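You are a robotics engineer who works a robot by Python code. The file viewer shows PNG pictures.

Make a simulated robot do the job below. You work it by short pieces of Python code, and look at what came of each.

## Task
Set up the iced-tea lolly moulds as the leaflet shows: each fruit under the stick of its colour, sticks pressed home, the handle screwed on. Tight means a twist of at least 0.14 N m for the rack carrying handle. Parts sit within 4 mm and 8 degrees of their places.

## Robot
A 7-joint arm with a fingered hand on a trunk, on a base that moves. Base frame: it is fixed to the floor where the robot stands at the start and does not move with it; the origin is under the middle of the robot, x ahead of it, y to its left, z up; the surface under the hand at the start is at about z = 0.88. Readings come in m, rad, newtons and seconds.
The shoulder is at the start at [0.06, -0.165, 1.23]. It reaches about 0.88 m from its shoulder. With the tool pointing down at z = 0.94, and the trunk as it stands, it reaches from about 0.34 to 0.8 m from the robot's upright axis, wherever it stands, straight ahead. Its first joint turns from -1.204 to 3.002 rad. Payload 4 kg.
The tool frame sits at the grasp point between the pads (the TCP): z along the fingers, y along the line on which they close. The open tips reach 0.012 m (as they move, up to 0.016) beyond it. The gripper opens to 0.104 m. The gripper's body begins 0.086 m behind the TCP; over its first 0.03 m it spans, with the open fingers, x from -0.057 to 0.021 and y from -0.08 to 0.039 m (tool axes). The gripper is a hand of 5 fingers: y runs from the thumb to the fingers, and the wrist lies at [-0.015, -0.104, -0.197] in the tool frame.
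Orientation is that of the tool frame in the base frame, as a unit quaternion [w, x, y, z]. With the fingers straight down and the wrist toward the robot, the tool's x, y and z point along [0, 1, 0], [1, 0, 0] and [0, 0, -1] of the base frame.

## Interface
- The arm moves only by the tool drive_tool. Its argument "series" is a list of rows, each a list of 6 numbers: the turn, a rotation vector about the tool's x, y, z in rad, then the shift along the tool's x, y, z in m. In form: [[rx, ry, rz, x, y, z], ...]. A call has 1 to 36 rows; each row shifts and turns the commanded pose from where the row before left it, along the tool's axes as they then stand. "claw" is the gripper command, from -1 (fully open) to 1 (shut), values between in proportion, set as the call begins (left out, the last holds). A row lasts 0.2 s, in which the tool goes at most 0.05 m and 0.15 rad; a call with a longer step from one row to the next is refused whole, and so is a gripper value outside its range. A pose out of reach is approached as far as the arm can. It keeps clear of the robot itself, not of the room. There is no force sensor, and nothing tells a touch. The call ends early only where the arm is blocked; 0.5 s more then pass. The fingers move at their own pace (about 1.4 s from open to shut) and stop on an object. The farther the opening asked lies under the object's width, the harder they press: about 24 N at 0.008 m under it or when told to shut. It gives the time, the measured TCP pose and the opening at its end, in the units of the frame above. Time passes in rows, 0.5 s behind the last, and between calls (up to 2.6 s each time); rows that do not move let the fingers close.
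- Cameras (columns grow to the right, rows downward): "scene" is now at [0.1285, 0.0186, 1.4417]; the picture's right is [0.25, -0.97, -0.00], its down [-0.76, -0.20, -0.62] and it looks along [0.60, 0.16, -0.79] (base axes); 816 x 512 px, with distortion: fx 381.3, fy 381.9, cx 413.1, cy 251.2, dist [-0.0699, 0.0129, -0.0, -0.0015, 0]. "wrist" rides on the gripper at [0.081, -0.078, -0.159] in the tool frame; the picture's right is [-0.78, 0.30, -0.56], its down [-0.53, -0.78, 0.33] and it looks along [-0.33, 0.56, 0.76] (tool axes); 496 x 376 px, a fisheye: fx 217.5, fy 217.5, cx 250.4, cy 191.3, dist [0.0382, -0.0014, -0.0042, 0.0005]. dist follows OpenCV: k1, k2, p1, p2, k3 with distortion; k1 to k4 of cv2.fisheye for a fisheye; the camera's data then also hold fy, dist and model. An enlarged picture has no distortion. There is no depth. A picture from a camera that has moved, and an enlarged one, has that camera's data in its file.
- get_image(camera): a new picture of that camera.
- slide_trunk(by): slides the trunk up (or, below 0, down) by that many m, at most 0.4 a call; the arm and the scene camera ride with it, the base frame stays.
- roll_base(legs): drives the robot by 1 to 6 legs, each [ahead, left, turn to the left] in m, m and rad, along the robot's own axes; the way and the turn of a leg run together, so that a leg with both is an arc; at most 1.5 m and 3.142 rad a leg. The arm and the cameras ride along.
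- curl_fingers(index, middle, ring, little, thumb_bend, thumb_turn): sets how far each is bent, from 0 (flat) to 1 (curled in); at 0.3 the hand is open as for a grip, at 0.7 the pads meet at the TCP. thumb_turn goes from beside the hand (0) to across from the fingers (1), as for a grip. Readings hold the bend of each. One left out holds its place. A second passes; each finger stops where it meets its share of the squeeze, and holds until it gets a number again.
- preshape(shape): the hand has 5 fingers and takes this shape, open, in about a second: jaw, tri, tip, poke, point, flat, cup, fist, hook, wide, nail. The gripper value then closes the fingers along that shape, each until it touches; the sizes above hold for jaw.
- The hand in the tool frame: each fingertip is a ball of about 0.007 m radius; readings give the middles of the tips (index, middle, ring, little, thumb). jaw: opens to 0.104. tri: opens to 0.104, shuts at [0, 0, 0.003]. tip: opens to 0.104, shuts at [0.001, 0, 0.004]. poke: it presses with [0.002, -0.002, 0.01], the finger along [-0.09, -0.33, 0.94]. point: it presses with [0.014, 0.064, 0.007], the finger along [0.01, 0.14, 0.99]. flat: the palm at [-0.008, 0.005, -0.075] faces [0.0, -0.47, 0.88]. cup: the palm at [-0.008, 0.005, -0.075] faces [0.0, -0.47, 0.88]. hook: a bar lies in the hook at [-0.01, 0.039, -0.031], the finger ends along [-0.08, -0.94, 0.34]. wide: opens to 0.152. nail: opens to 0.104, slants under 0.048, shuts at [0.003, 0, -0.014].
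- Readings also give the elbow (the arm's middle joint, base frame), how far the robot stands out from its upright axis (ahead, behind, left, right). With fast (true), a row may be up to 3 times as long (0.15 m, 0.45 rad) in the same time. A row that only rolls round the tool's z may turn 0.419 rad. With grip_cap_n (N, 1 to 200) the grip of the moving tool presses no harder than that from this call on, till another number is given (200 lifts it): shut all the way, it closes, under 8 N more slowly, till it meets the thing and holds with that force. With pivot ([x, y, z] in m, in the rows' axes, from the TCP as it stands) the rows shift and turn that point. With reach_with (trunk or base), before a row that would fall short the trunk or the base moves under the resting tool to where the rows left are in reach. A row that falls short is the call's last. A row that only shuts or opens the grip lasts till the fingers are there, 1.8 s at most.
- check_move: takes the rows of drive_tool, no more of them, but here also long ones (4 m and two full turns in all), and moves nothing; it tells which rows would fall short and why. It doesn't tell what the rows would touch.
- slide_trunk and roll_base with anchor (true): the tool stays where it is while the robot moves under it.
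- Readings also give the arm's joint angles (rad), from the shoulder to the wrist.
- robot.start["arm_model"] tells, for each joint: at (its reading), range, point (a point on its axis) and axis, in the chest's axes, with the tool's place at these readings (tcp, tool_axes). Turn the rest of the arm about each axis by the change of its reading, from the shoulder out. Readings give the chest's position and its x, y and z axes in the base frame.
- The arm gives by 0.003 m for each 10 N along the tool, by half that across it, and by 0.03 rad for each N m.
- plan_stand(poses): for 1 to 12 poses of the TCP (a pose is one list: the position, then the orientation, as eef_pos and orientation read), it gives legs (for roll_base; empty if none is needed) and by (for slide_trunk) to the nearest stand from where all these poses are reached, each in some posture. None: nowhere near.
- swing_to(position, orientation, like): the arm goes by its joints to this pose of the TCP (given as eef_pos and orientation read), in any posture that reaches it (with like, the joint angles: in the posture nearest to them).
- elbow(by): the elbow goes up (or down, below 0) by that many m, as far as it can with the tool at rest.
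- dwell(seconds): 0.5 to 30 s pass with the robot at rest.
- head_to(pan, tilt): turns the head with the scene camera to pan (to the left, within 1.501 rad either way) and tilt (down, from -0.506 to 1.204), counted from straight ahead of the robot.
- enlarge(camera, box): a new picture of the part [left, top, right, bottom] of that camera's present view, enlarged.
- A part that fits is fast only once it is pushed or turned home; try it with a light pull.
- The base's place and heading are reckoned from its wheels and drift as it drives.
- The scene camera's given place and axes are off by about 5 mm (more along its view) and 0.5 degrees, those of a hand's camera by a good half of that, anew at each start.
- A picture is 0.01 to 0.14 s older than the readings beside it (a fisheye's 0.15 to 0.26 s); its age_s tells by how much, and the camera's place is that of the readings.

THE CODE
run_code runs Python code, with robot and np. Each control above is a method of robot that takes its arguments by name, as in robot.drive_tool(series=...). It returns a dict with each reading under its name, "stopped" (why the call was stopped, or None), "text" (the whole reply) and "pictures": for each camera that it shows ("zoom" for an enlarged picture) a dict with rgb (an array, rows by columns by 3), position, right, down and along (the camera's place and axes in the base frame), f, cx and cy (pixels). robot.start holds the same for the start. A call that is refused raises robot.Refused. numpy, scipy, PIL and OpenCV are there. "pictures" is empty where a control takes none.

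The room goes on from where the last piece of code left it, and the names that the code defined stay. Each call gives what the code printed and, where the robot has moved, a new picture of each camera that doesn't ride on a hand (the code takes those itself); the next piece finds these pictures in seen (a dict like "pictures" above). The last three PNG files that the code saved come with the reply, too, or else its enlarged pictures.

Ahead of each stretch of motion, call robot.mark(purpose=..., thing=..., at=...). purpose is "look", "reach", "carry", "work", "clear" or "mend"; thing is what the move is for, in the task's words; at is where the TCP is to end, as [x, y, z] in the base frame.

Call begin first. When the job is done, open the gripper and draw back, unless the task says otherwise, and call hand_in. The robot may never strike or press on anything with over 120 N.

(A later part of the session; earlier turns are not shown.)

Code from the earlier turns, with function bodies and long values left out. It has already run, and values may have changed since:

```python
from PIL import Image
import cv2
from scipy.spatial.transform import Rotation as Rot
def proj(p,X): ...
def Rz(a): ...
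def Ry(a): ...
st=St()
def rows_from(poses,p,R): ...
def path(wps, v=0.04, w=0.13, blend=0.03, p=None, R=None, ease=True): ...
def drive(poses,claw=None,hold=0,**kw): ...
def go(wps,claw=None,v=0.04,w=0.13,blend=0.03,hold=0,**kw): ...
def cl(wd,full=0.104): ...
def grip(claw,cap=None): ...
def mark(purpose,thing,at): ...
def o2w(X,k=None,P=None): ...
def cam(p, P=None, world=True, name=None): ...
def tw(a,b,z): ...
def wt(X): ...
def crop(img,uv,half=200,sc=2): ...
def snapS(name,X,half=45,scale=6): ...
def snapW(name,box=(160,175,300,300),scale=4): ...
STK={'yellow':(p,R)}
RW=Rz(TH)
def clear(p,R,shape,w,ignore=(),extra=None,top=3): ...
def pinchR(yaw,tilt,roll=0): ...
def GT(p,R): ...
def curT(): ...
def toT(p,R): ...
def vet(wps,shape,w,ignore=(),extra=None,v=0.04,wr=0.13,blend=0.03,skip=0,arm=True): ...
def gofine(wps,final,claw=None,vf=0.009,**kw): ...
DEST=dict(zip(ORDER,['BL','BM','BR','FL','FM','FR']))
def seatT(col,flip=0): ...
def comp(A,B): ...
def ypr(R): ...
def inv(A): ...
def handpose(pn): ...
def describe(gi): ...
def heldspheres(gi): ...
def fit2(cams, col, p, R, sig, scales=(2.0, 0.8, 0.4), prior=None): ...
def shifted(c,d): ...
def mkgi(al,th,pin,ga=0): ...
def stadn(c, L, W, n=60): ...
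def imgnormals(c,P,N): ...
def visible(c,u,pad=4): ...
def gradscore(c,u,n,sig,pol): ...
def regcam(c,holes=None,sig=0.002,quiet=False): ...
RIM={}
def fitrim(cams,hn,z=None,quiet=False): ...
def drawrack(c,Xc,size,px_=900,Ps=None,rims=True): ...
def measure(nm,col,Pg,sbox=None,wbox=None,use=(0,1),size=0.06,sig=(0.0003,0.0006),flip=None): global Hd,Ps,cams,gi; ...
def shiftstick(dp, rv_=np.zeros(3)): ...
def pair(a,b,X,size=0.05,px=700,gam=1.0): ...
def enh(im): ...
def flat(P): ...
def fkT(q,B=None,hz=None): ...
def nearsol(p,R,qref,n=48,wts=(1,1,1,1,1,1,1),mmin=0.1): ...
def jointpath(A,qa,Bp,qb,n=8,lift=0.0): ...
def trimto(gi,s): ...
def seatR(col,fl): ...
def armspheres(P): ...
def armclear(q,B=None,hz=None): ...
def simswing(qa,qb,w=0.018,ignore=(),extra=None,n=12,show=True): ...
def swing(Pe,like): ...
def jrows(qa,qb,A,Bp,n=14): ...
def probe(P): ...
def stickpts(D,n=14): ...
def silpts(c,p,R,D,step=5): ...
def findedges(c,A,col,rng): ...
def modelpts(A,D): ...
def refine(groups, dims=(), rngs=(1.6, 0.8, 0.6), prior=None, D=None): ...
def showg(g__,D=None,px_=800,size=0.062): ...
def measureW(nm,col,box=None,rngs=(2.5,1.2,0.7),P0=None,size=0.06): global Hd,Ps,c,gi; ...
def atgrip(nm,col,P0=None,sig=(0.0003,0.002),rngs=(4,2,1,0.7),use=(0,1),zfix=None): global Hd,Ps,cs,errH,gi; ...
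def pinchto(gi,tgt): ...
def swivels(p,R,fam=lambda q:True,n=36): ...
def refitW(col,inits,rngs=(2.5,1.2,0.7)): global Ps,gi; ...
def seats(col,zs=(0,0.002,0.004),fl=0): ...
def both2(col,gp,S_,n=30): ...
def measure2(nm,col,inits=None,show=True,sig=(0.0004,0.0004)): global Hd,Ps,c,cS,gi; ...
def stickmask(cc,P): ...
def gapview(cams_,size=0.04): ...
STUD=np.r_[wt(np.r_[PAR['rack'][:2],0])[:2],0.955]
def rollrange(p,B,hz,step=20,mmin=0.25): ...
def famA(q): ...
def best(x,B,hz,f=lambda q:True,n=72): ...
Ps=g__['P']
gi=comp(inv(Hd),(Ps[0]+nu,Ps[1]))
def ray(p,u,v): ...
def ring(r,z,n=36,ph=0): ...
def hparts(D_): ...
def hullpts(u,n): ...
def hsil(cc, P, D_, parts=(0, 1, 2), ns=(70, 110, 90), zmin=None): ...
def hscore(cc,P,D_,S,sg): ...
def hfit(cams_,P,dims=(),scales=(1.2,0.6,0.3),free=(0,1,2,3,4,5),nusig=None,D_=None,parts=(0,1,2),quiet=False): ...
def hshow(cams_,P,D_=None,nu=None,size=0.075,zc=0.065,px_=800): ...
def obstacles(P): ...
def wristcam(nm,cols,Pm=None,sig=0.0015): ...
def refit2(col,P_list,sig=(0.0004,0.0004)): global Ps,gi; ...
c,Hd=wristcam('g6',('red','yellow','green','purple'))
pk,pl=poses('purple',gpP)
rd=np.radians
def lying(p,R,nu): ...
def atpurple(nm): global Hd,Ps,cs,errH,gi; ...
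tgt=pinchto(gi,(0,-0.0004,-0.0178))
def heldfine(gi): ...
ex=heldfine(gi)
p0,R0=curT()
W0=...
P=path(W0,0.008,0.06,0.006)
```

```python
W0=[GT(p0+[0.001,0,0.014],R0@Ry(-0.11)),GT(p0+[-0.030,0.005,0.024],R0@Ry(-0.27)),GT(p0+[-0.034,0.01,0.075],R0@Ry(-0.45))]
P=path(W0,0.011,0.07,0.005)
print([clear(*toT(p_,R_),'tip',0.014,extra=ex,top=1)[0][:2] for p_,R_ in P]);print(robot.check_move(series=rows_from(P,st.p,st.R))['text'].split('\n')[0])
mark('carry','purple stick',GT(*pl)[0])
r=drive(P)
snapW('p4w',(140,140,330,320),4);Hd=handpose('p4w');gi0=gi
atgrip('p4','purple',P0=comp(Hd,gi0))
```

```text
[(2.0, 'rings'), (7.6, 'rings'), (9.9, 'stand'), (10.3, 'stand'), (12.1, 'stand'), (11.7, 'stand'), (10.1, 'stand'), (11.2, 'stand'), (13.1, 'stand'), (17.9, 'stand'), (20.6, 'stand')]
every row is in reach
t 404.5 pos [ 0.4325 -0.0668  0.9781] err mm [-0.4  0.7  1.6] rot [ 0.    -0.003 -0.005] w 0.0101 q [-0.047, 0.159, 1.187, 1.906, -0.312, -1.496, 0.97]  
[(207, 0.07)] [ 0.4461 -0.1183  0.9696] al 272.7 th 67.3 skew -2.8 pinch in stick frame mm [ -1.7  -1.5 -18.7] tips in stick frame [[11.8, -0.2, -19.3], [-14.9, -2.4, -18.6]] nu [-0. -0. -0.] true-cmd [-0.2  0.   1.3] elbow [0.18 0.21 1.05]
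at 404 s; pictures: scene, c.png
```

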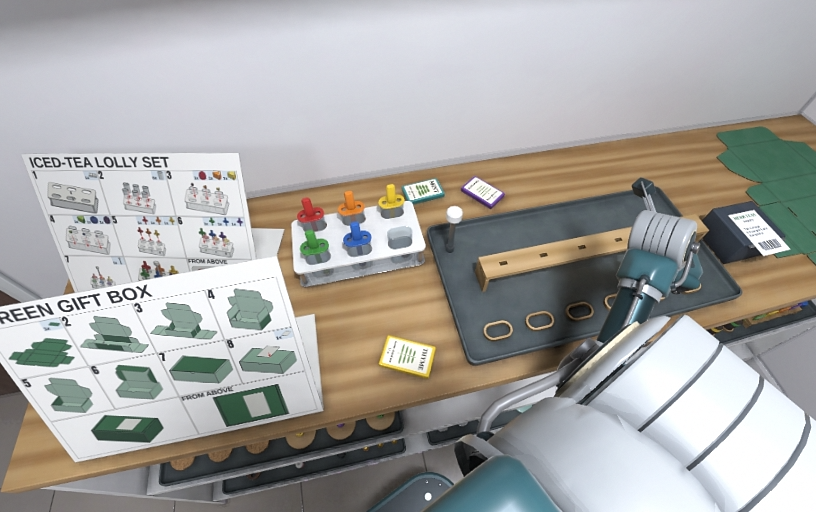

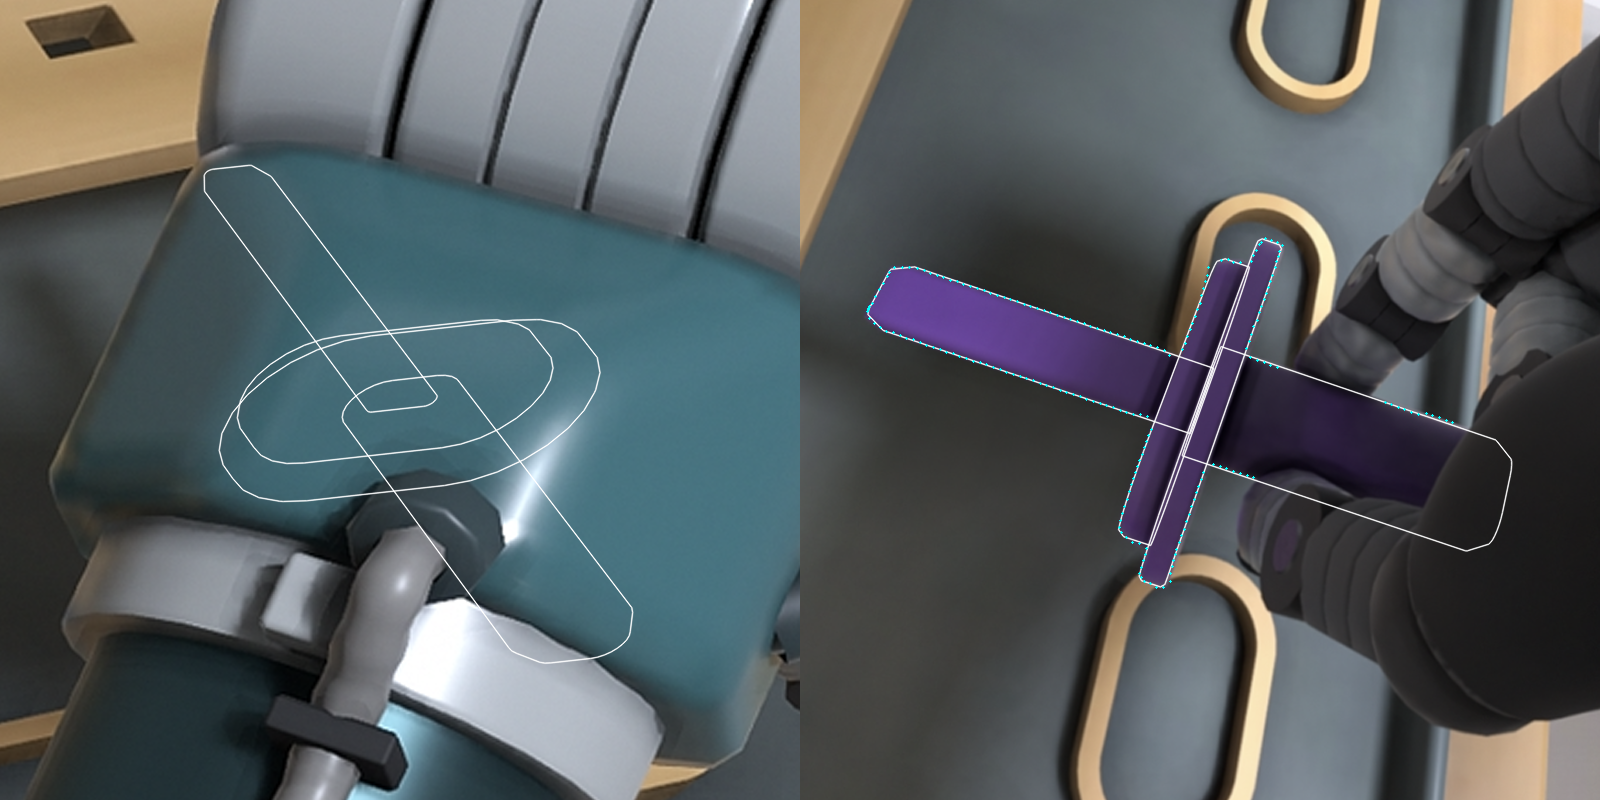

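```python
gi=mkgi(270.8,67.3,(-0.0005,-0.0007,-0.0185),2.3);print(describe(gi))
if 'skew -' not in describe(gi): gi=mkgi(270.8,67.3,(-0.0005,-0.0007,-0.0185),-2.3);print(describe(gi))
pl,Rl=comp(seatR('purple',0),inv(gi));ex=heldspheres(gi);print(pl,ypr(Rl),clear(pl,Rl,'tip',0.034,top=4))
W1=[GT([0.50,-0.06,1.06],pinchR(rd(-65),rd(0))),GT([0.61,0.10,1.13],pinchR(rd(-5),rd(-25))),GT([0.615,0.26,1.14],pinchR(rd(55),rd(-55))),GT(pl+[-0.005,-0.005,0.105],Rl),GT(pl+[0,0,0.068],Rl)]
W2=[GT(pl+[0,0,0.03],Rl)]
vet(W1+W2,'tip',0.016,extra=ex,ignore=('mould FR','rack'),wr=0.14)
print(probe(path(W1+W2,w=0.14)))
```

```text
al 272.9 th 67.3 skew 0.9 pinch in stick frame mm [ -0.5  -0.7 -18.5]
al 268.7 th 67.3 skew -0.9 pinch in stick frame mm [ -0.5  -0.7 -18.5]
[0.6304 0.3259 0.9973] (89, -67, -2) [(10.2, 'mould FR', 'index'), (26.8, 'blue stick', 'index'), (29.3, 'mould FM', 'index'), (45.5, 'rack', 'index')]
29 rows; least clearances [((20.1, 'stand', 'held'), 0), ((33.5, 'stand', 'held'), 1), ((37.5, 'blue stick', 'held'), 28)]
every row is in reach

[(15, 'every row is in reach'), (15, 'every row is in reach')]
at 404 s; pictures: scene
```

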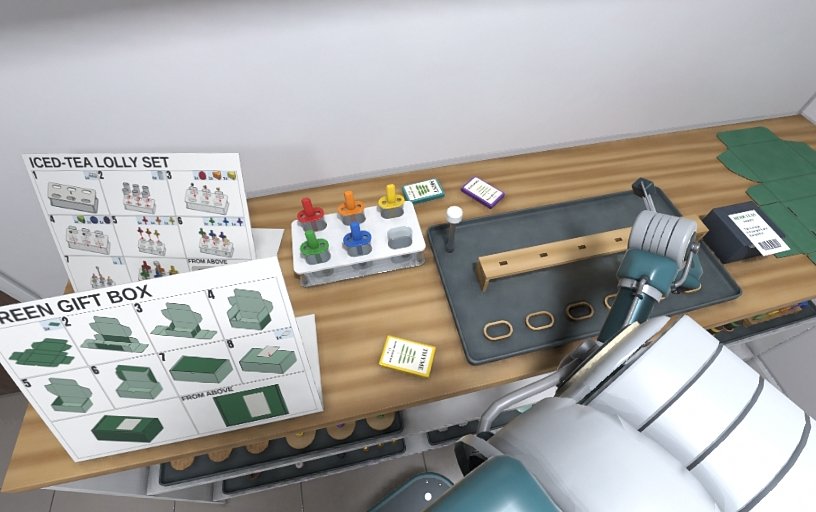

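```python
snapS('fr',RIM['FR']-[0,0,0.01],half=32);cR=cam('fr');cR['cols']=('yellow','green','red');cR=regcam(cR);rimFR=fitrim([cR],'FR');print((wt(rimFR-RIM['FR'])*1000).round(1));RIM['FR']=(RIM['FR']+rimFR)/2
r=gofine(W1,W2,vf=0.014,w=0.14)
print(wt(o2w(r['elbow'])))
WB2=(60,110,330,330)
d,rv_=measure2('p5','purple')
```

```text
cam shift mm [-0.2 -0.1  0.6] pts 189 score 0.76
FR rim minus hole mm [-0.9 -0.4] score 0.76 1
[-0.3 -0.1  0. ]
t 411.2 pos [0.5849 0.3923 1.0274] err mm [-1.3 -1.   0.1] rot [-0.    -0.    -0.001] w 0.0105 q [-0.304, 0.967, -0.164, 1.977, 0.225, -0.157, -0.691]  
[0.2254 0.0061 1.1858]
cam shift mm [ 2.4 -1.2  0.9] pts 257 score 0.53
cam shift mm [ 0.3 -0.   0.2] pts 60 score 0.52
   [0, 127] [-0.7  0.3 31. ] [-0.7  0.3 -2.8]
   [0, 126] [-0.6  0.4 31. ] [-0.7  0.3 -2.7]
   [0, 127] [-0.6  0.4 31. ] [-0.7  0.3 -2.6]
stick minus rim mm [-0.7  0.3 31. ] rot deg [-0.7  0.3 -2.8] | al 265.8 th 67.8 skew -1.6 pinch in stick frame mm [ -1.1   0.3 -18.9]
hand true-cmd [ 0.3 -0.1  1.4] tips [[0.0008, 0.0115, 0.0038], [-0.0001, -0.0145, 0.003]]
at 411 s; pictures: scene, a.png
```

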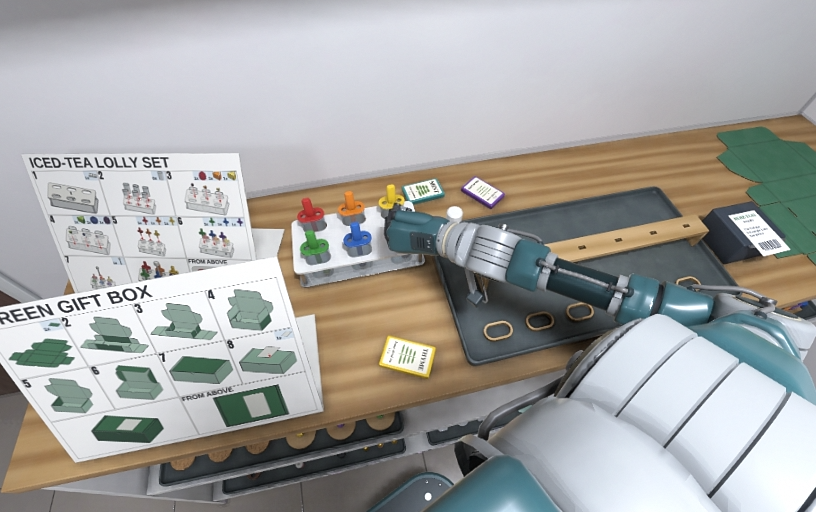

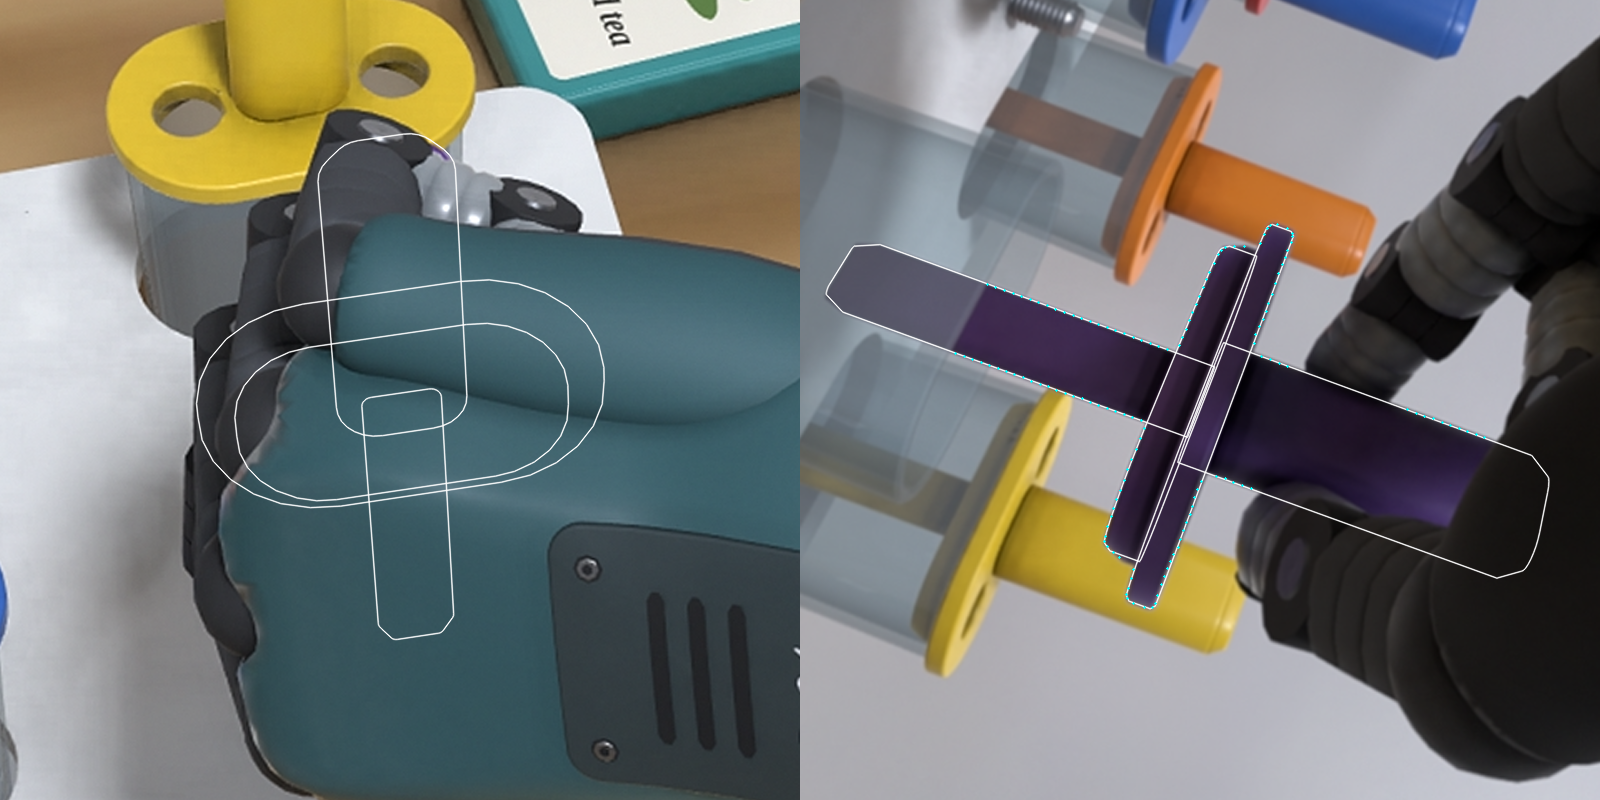

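```python
def alof(R):
    y=(Hd[1].T@R).T@[0,1,0];return np.degrees(np.arctan2(-y[0],y[1]))%360
def fitW(col,al0=270.3,show=True,size=0.055):
    global gi,Ps
    P0=comp(Hd,gi)
    g1,_,info=refine([dict(cams=[c],col=col,P=P0,sig=(1e-5,))],rngs=(2.0,1.0,0.7),prior=lambda p,R,nu:np.array([(alof(R)-al0)/0.15]));Ps=g1[0]['P'];gi=comp(inv(Hd),Ps)
    Rs=min((seatT(col,f)[1] for f in (0,1)),key=lambda S_:Rot.from_matrix(RW.T@Ps[1]@S_.T).magnitude())
    d=wt(Ps[0]-RIM[DEST[col]]);rv_=Rot.from_matrix(RW.T@Ps[1]@Rs.T).as_rotvec()
    print(info,'stick minus rim mm',(d*1000).round(1),'rot deg',np.degrees(rv_).round(1),'|',describe(gi),'hand true-cmd',((wt(Hd[0])-curT()[0])*1000).round(1))
    if show:
        X=Ps[0]-[0,0,0.006];px=c['f']/((X-c['position'])@c['along'])/1000;half=int(0.04*px*1000);im,fm=crop(c['rgb'],proj(c,X)[0],half,400/half);im=np.clip((im.astype(float)-25)*1.6,0,255).astype('uint8')
        for q_ in fm(proj(c,stadn(RIM[DEST[col]],0.0518,0.0298,40)[0])): cv2.circle(im,(int(round(q_[0])),int(round(q_[1]))),1,(0,255,0),-1)
        Image.fromarray(np.hstack([showg(g1[0],px_=800,size=size),cv2.resize(im,(800,800))])).save('a.png')
    return d,rv_
d,rv_=fitW('purple')
Image.fromarray(drawrack(c,Ps[0]-[0,0,0.03],0.12,1000)).save('b.png')
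```

```text
[(138, 0.05)] stick minus rim mm [ 2.5  1.7 30.8] rot deg [-0.6 -0.   1.6] | al 270.3 th 67.4 skew -1.4 pinch in stick frame mm [ -2.4  -2.8 -19. ] hand true-cmd [ 0.3 -0.1  1.4]
at 411 s; pictures: a.png, b.png
```

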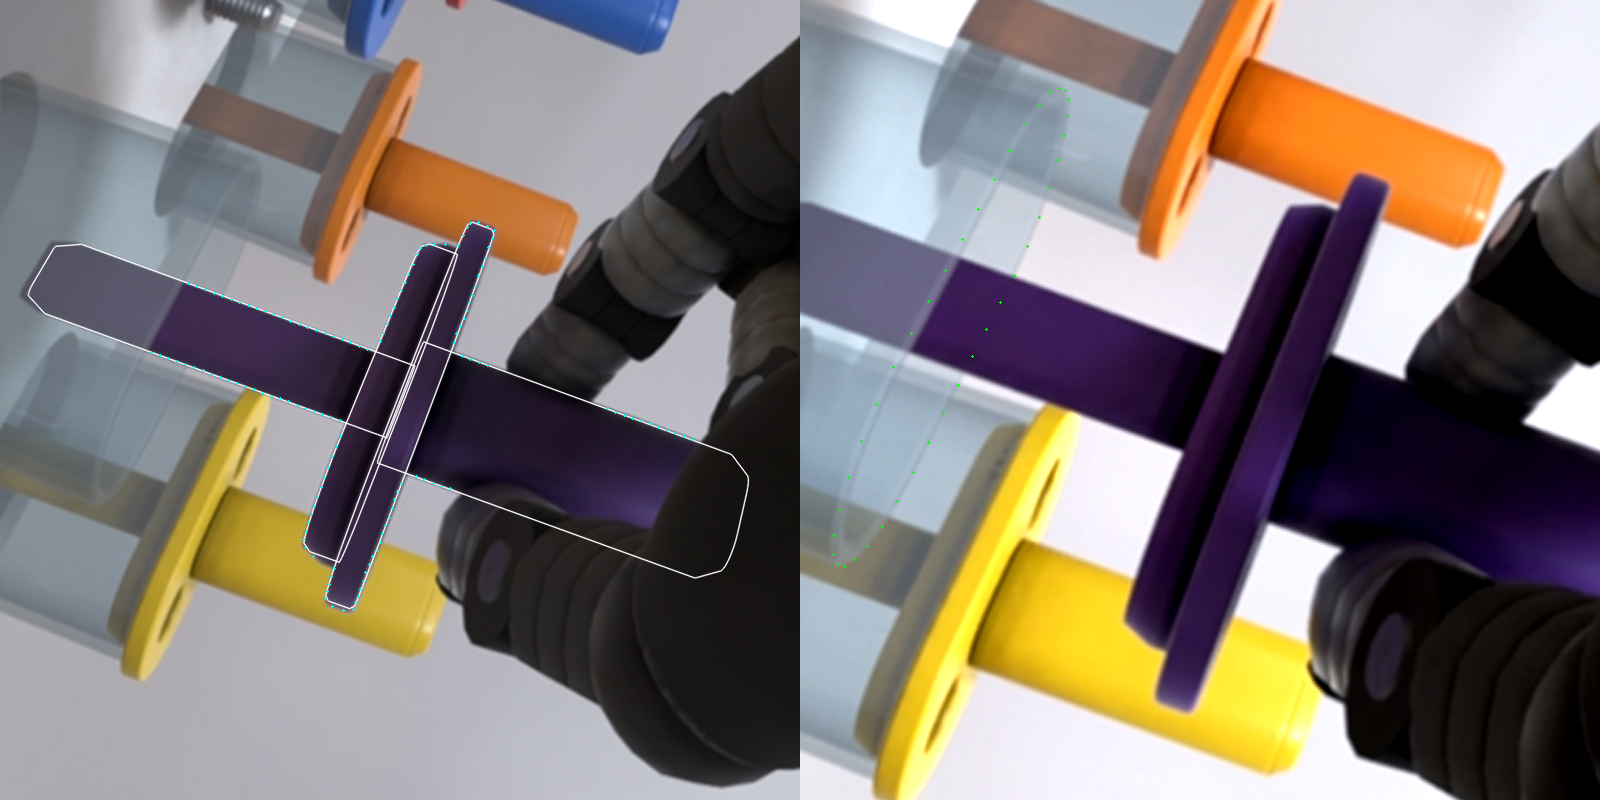

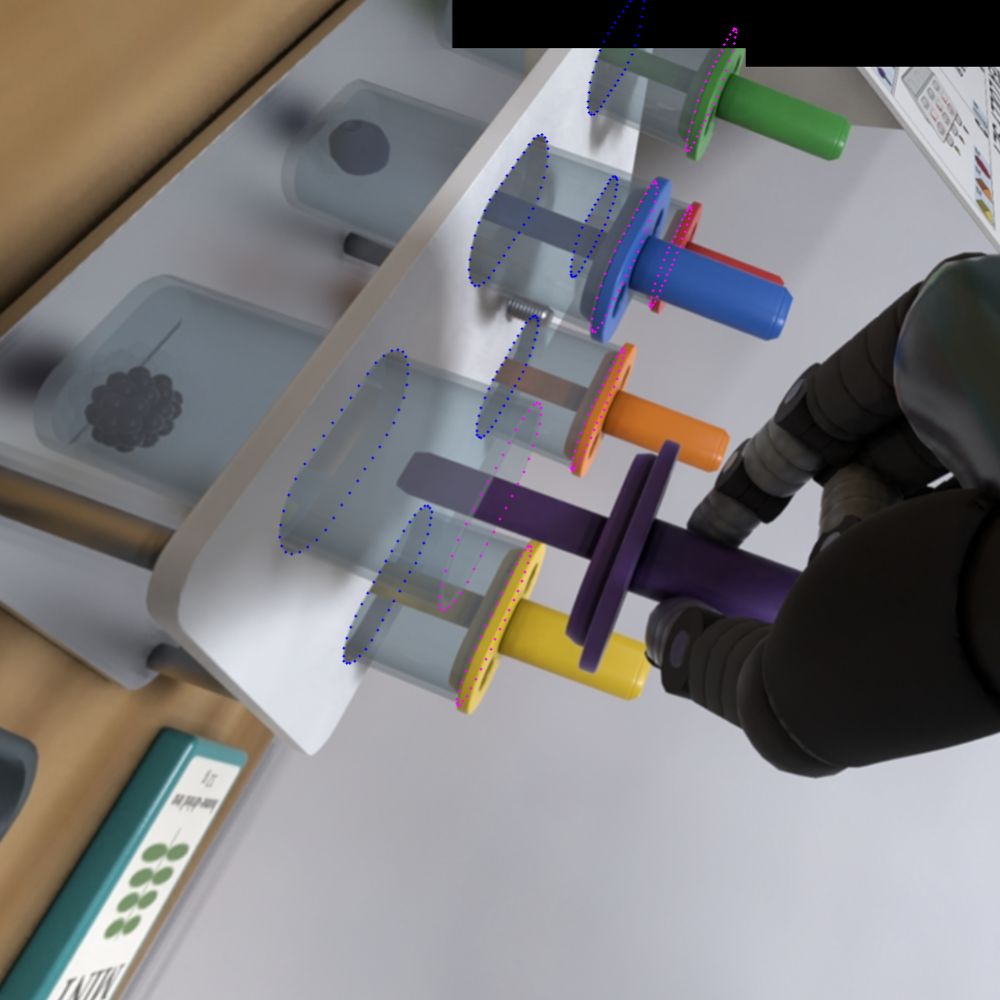

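```python
def pinof(p,R):
    g_=comp(inv(Hd),(p,R));return g_[1].T@(np.array([0.0003,-0.0013,0.0035])-g_[0])
def fitW(col,al0=270.0,y0=-0.001,show=True,size=0.055):
    global gi,Ps
    P0=comp(Hd,gi)
    g1,_,info=refine([dict(cams=[c],col=col,P=P0,sig=(1e-5,))],rngs=(2.0,1.0,0.7),prior=lambda p,R,nu:np.array([(alof(R)-al0)/0.3,(pinof(p,R)[1]-y0)/0.00005]));Ps=g1[0]['P'];gi=comp(inv(Hd),Ps)
    Rs=min((seatT(col,f)[1] for f in (0,1)),key=lambda S_:Rot.from_matrix(RW.T@Ps[1]@S_.T).magnitude())
    d=wt(Ps[0]-RIM[DEST[col]]);rv_=Rot.from_matrix(RW.T@Ps[1]@Rs.T).as_rotvec()
    print(info,'stick minus rim mm',(d*1000).round(1),'rot deg',np.degrees(rv_).round(1),'|',describe(gi),'hand true-cmd',((wt(Hd[0])-curT()[0])*1000).round(1))
    if show:
        X=Ps[0]-[0,0,0.006];px=c['f']/((X-c['position'])@c['along'])/1000;half=int(0.04*px*1000);im,fm=crop(c['rgb'],proj(c,X)[0],half,400/half);im=np.clip((im.astype(float)-25)*1.6,0,255).astype('uint8')
        for q_ in fm(proj(c,stadn(RIM[DEST[col]],0.0518,0.0298,40)[0])): cv2.circle(im,(int(round(q_[0])),int(round(q_[1]))),1,(0,255,0),-1)
        Image.fromarray(np.hstack([showg(g1[0],px_=800,size=size),cv2.resize(im,(800,800))])).save('a.png')
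    return d,rv_
def lookW(nm,col,**kw):
    global c,Hd
    snapW(nm,WB2,3.5);c,Hd=wristcam(nm,tuple(k for k in ('red','yellow','green','purple') if k!=col),sig=0.003);return fitW(col,**kw)
d,rv_=fitW('purple',show=False)
r=go([shiftstick(np.array([0,0,0.009])-d,-rv_*0.8)],v=0.009,w=0.03)
d,rv_=lookW('p6','purple')
snapS('p6s',Ps[0],half=30);Image.fromarray(drawrack(cam('p6s'),Ps[0],0.06,800,Ps)).save('b.png')
```

```text
[(138, 0.07)] stick minus rim mm [ 0.6  0.9 30.9] rot deg [-0.6  0.2  1.2] | al 269.8 th 67.7 skew -1.4 pinch in stick frame mm [ -1.6  -1.  -18.9] hand true-cmd [ 0.3 -0.1  1.4]
t 412.6 pos [0.5849 0.3931 1.0044] err mm [-0.7  0.9 -1. ] rot [-0.003  0.002  0.003] w 0.0105 q [-0.29, 0.911, -0.188, 1.918, 0.197, -0.119, -0.709]  
cam shift mm [ 0.8 -1.1  1.3] pts 236 score 0.62
[(95, 0.07)] stick minus rim mm [-0.   0.2  7.6] rot deg [-0.   0.7  0.5] | al 270.0 th 68.0 skew -1.3 pinch in stick frame mm [ -1.7  -1.  -19. ] hand true-cmd [0.5 0.1 0. ]
at 413 s; pictures: scene, a.png, b.png
```

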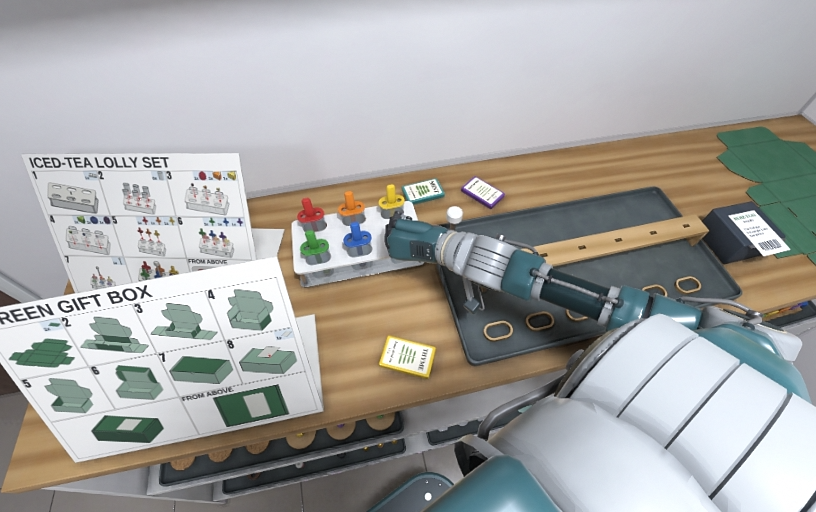

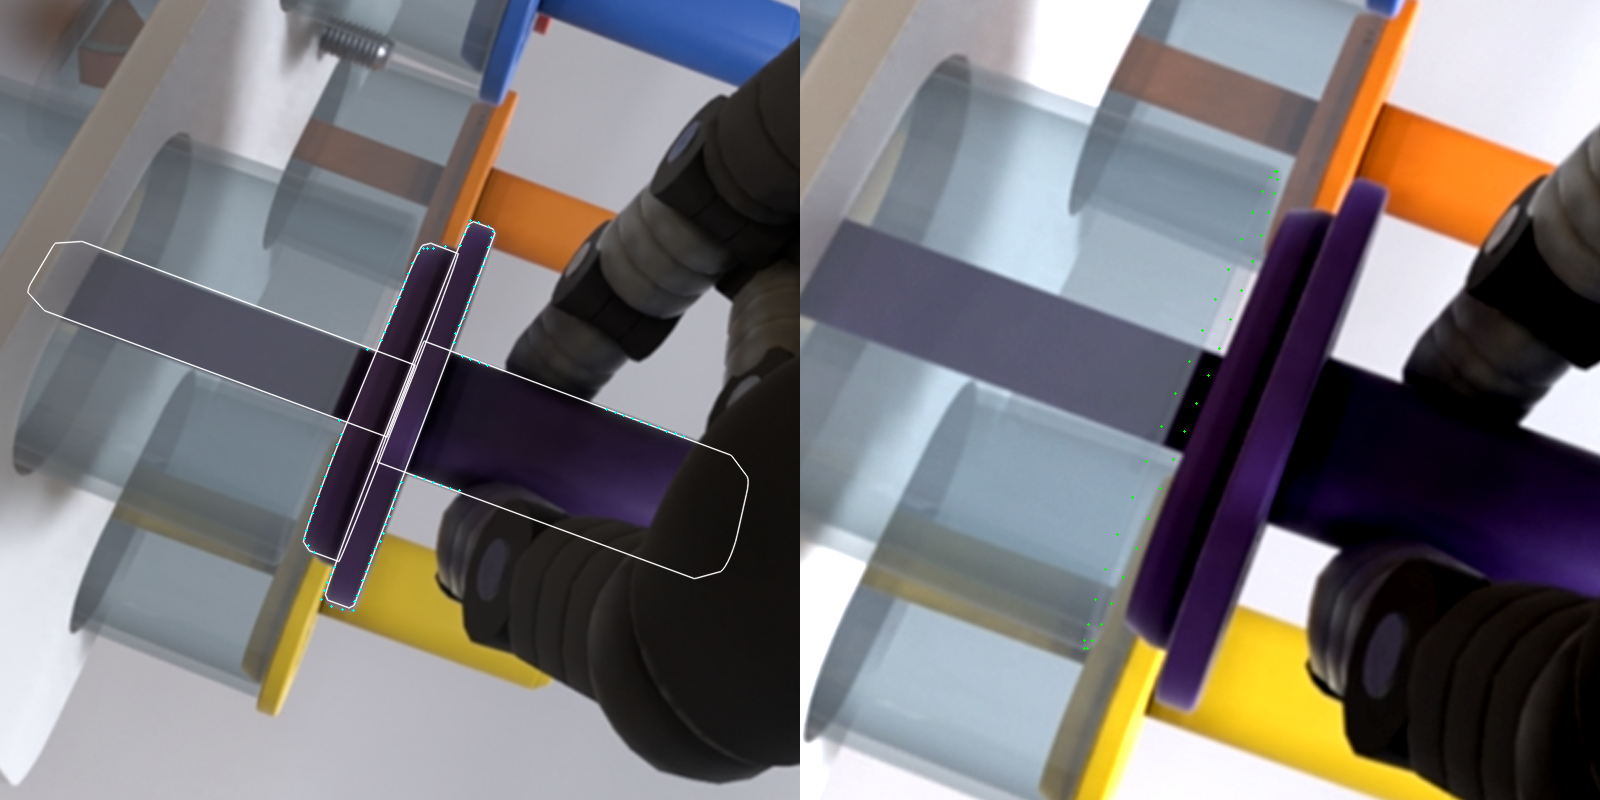

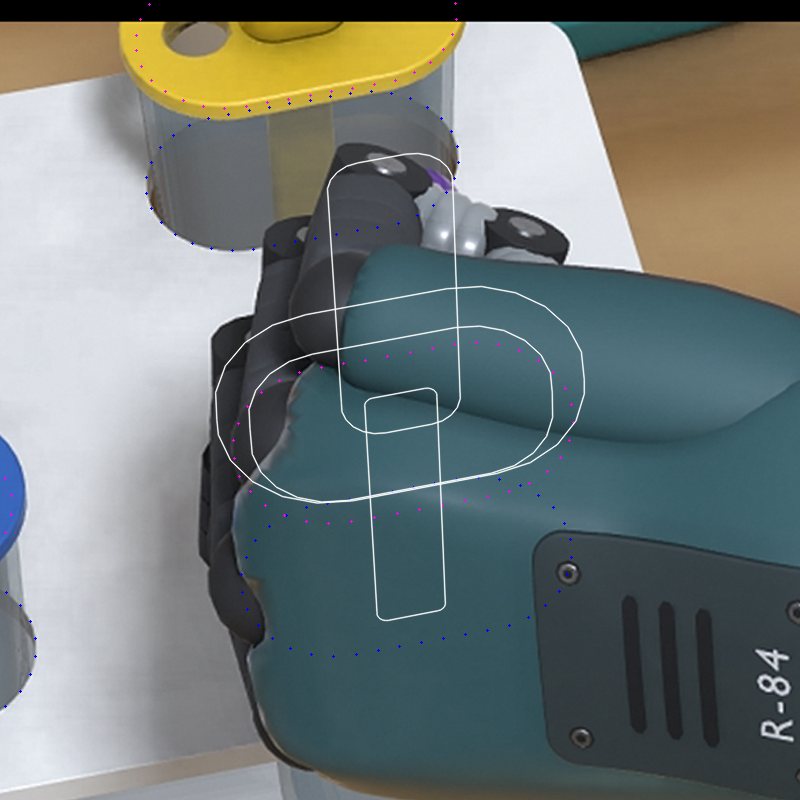

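```python
r=go([shiftstick(np.array([0,-0.0001,-0.0058]))],v=0.002,w=0.02)
d,rv_=lookW('p7','purple')
```

```text
t 414.3 pos [0.5843 0.3914 0.9982] err mm [-1.3 -0.7 -1.4] rot [-0.001  0.003  0.004] w 0.0105 q [-0.29, 0.902, -0.194, 1.904, 0.192, -0.106, -0.712]  
cam shift mm [ 1.1 -0.2 -0.7] pts 234 score 0.62
[(51, 0.09)] stick minus rim mm [0.2 0.3 1.9] rot deg [-0.3  0.5  0.5] | al 270.0 th 67.9 skew -1.5 pinch in stick frame mm [ -1.6  -1.  -18.8] hand true-cmd [ 0.7  0.3 -0.1]
at 414 s; pictures: scene, a.png
```

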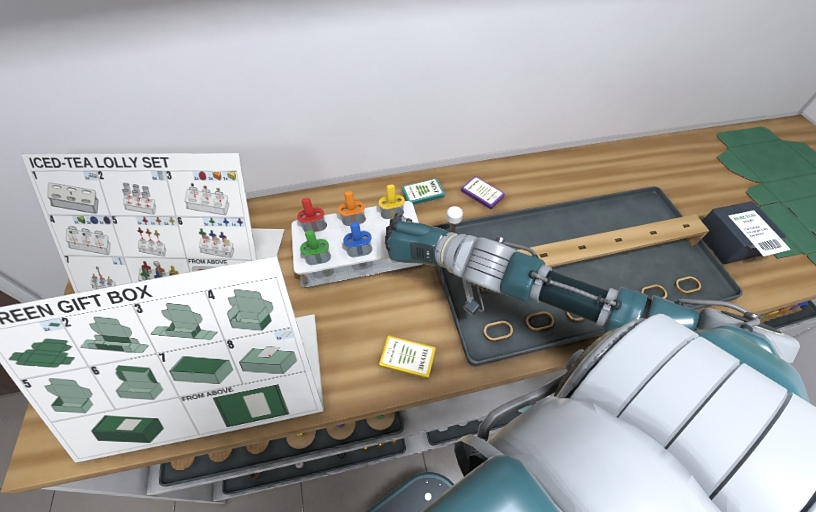

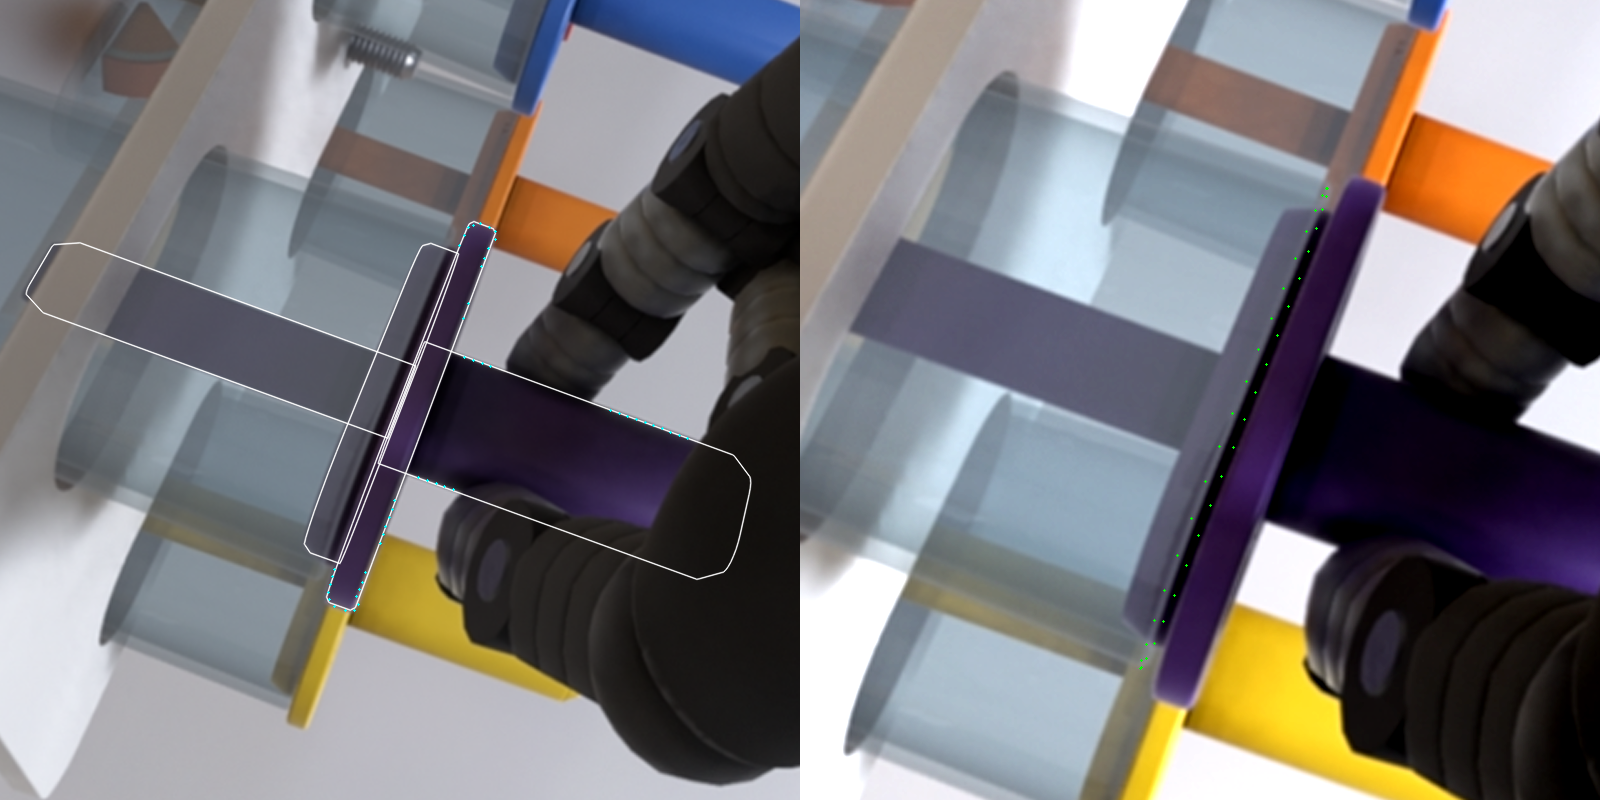

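```python
R0=curT()[1];pin=curT()[0]+np.array([0,0,-0.0019]);mark('work','purple stick',GT(pin,R0)[0])
r=go([GT(pin+[0,0,-0.0063],R0)],v=0.0025,hold=1)
d,rv_=lookW('p8','purple')
```

```text
t 415.6 pos [0.585  0.3921 0.9959] err mm [-0.6 -0.   4.5] rot [ 0.004 -0.007  0.005] w 0.0105 q [-0.286, 0.888, -0.199, 1.888, 0.183, -0.089, -0.719]  
cam shift mm [ 1.8 -0.6 -0.3] pts 236 score 0.63
[(64, 0.06)] stick minus rim mm [0.4 1.  0.6] rot deg [-0.1 -1.3  0.6] | al 270.0 th 66.5 skew -1.6 pinch in stick frame mm [ -1.6  -1.  -17.1] hand true-cmd [0.3 1.  5.1]
at 416 s; pictures: scene, a.png
```

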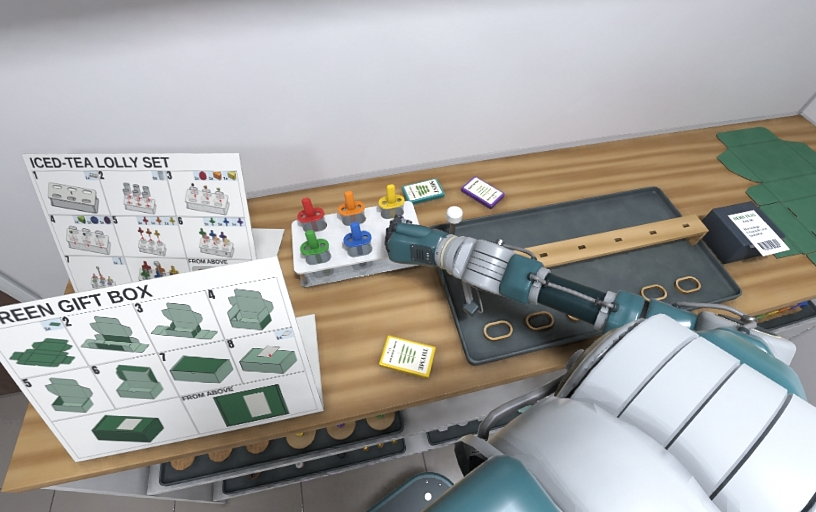

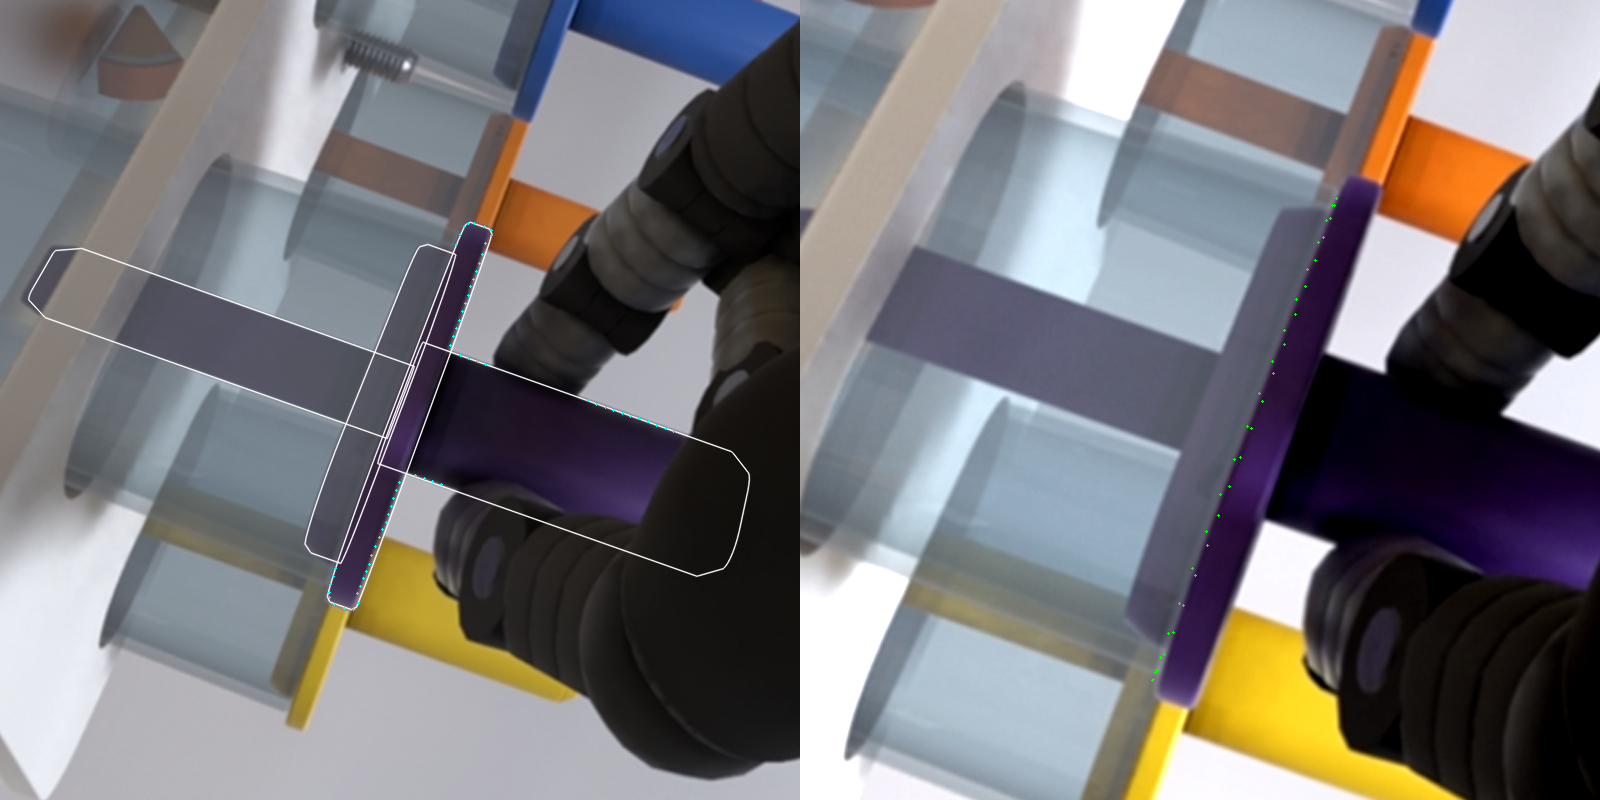

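```python
r=go([GT(pin+[0,0,0.0055],R0)],v=0.004)
d,rv_=lookW('p9','purple')
```

```text
t 416.8 pos [0.586  0.3935 1.0014] err mm [ 0.4  1.4 -1.8] rot [-0.001 -0.     0.001] w 0.0106 q [-0.288, 0.909, -0.192, 1.911, 0.194, -0.115, -0.707]  
cam shift mm [ 1.3 -0.9  0.4] pts 235 score 0.63
[(59, 0.07)] stick minus rim mm [1.  0.  4.7] rot deg [ 0.2 -2.3  0.5] | al 270.0 th 65.0 skew -1.2 pinch in stick frame mm [ -1.6  -1.  -18.6] hand true-cmd [ 0.5 -0.1 -1. ]
at 417 s; pictures: scene, a.png
```

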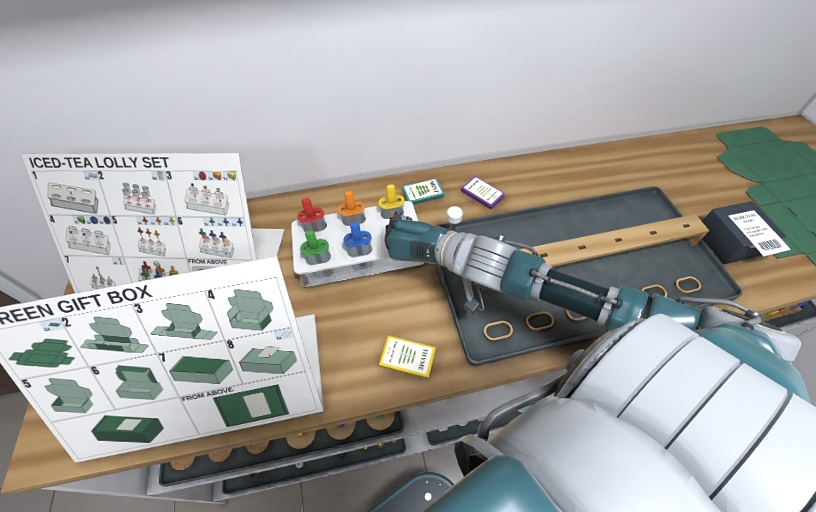

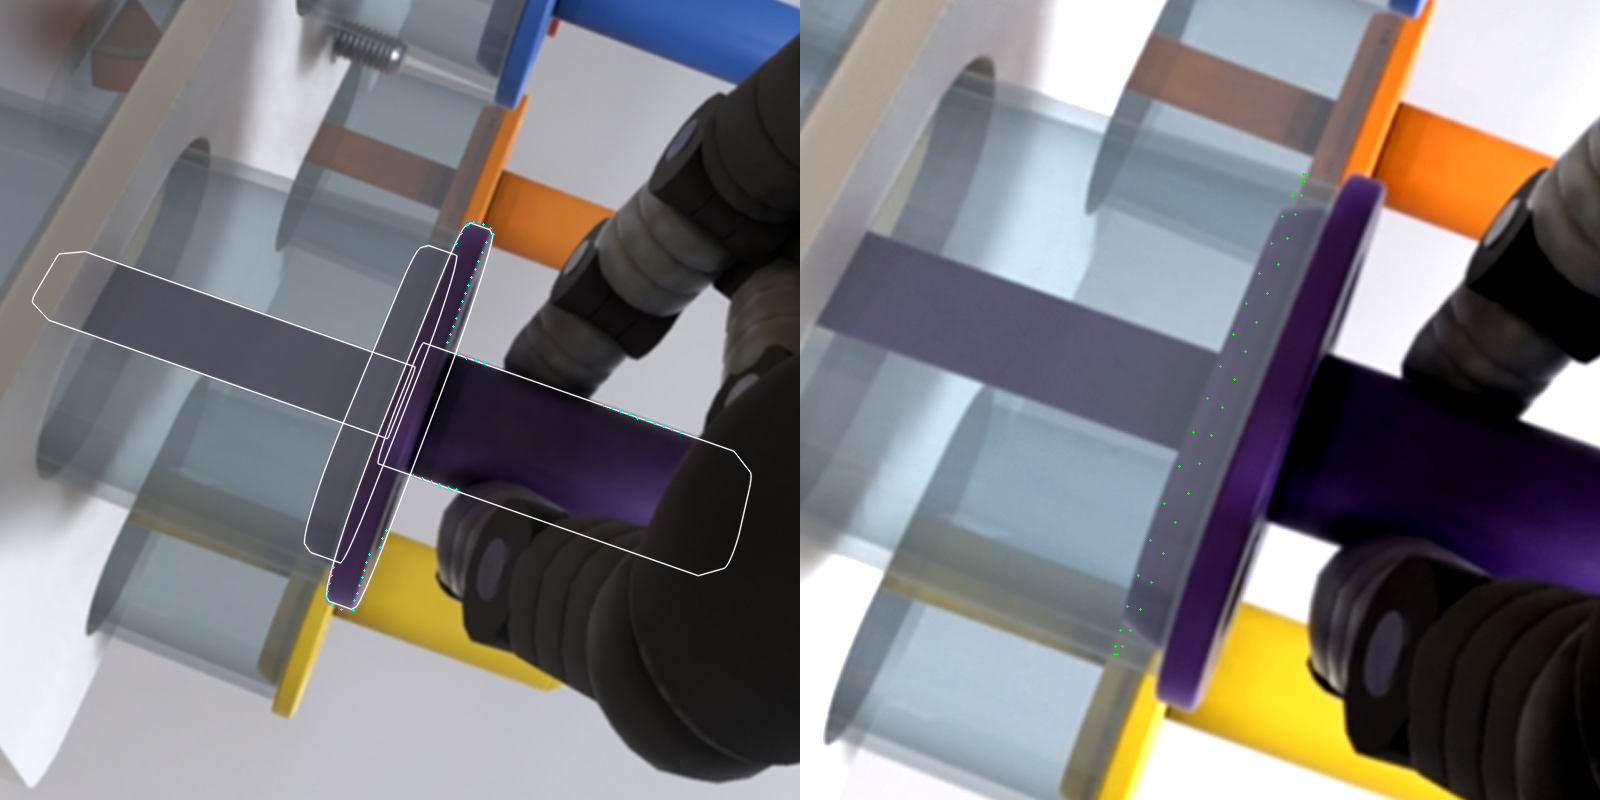

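```python
r=go([GT(pin+[-0.0003,0,-0.0005],R0)],v=0.003)
mark('clear','purple stick',GT(pin+[-0.04,0,0.03],R0)[0])
r=grip(cl(0.036),cap=12)
d,rv_=measureW('p10','purple',P0=(RIM['FR'],Ps[1]));STK['purple']=(RIM['FR'].copy(),RW@min((seatT('purple',f)[1] for f in (0,1)),key=lambda S_:Rot.from_matrix(RW.T@Ps[1]@S_.T).magnitude()))
snapW('stud1',(150,120,260,200),6);cc=cam('stud1');X=tw(*STUD);im,fm=crop(cc['rgb'],proj(cc,X-[0,0,0.005])[0],130,3.5);Image.fromarray(im).save('b.png')
```

```text
t 417.7 pos [0.5856 0.3927 0.998 ] err mm [0.3 0.6 0.8] rot [0.    0.001 0.002] w 0.0106 q [-0.284, 0.899, -0.199, 1.899, 0.187, -0.105, -0.71]  
t 419.4 pos [0.5853 0.3922 0.9979] err mm [-0.   0.1  0.7] rot [-0.001 -0.     0.001] w 0.0342 q [-0.286, 0.899, -0.197, 1.899, 0.187, -0.105, -0.71]  
bend [0.55, 0.93, 0.95, 0.97, 0.56, 1.0] tips [[-0.0003, 0.0261, 0.0043], [-0.0093, -0.0038, -0.049], [-0.0246, -0.0077, -0.0561], [-0.0371, -0.0082, -0.0631], [0.0003, -0.0262, 0.0031]]
cam shift mm [ 1.6 -0.6  0.4] pts 233 score 0.63
[(97, 0.02)] stick minus rim mm [1.5 0.6 0.6] rot deg [-0.4  0.7 -2.6] | al 266.8 th 68.0 skew -1.6 pinch in stick frame mm [ -2.1  -3.1 -18.6]
hand true-cmd [0.1 0.4 0.9] tips [[-0.0003, 0.0261, 0.0043], [0.0003, -0.0262, 0.0031]] elbow [0.222 0.014 1.167]
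at 419 s; pictures: scene, a.png, b.png
```

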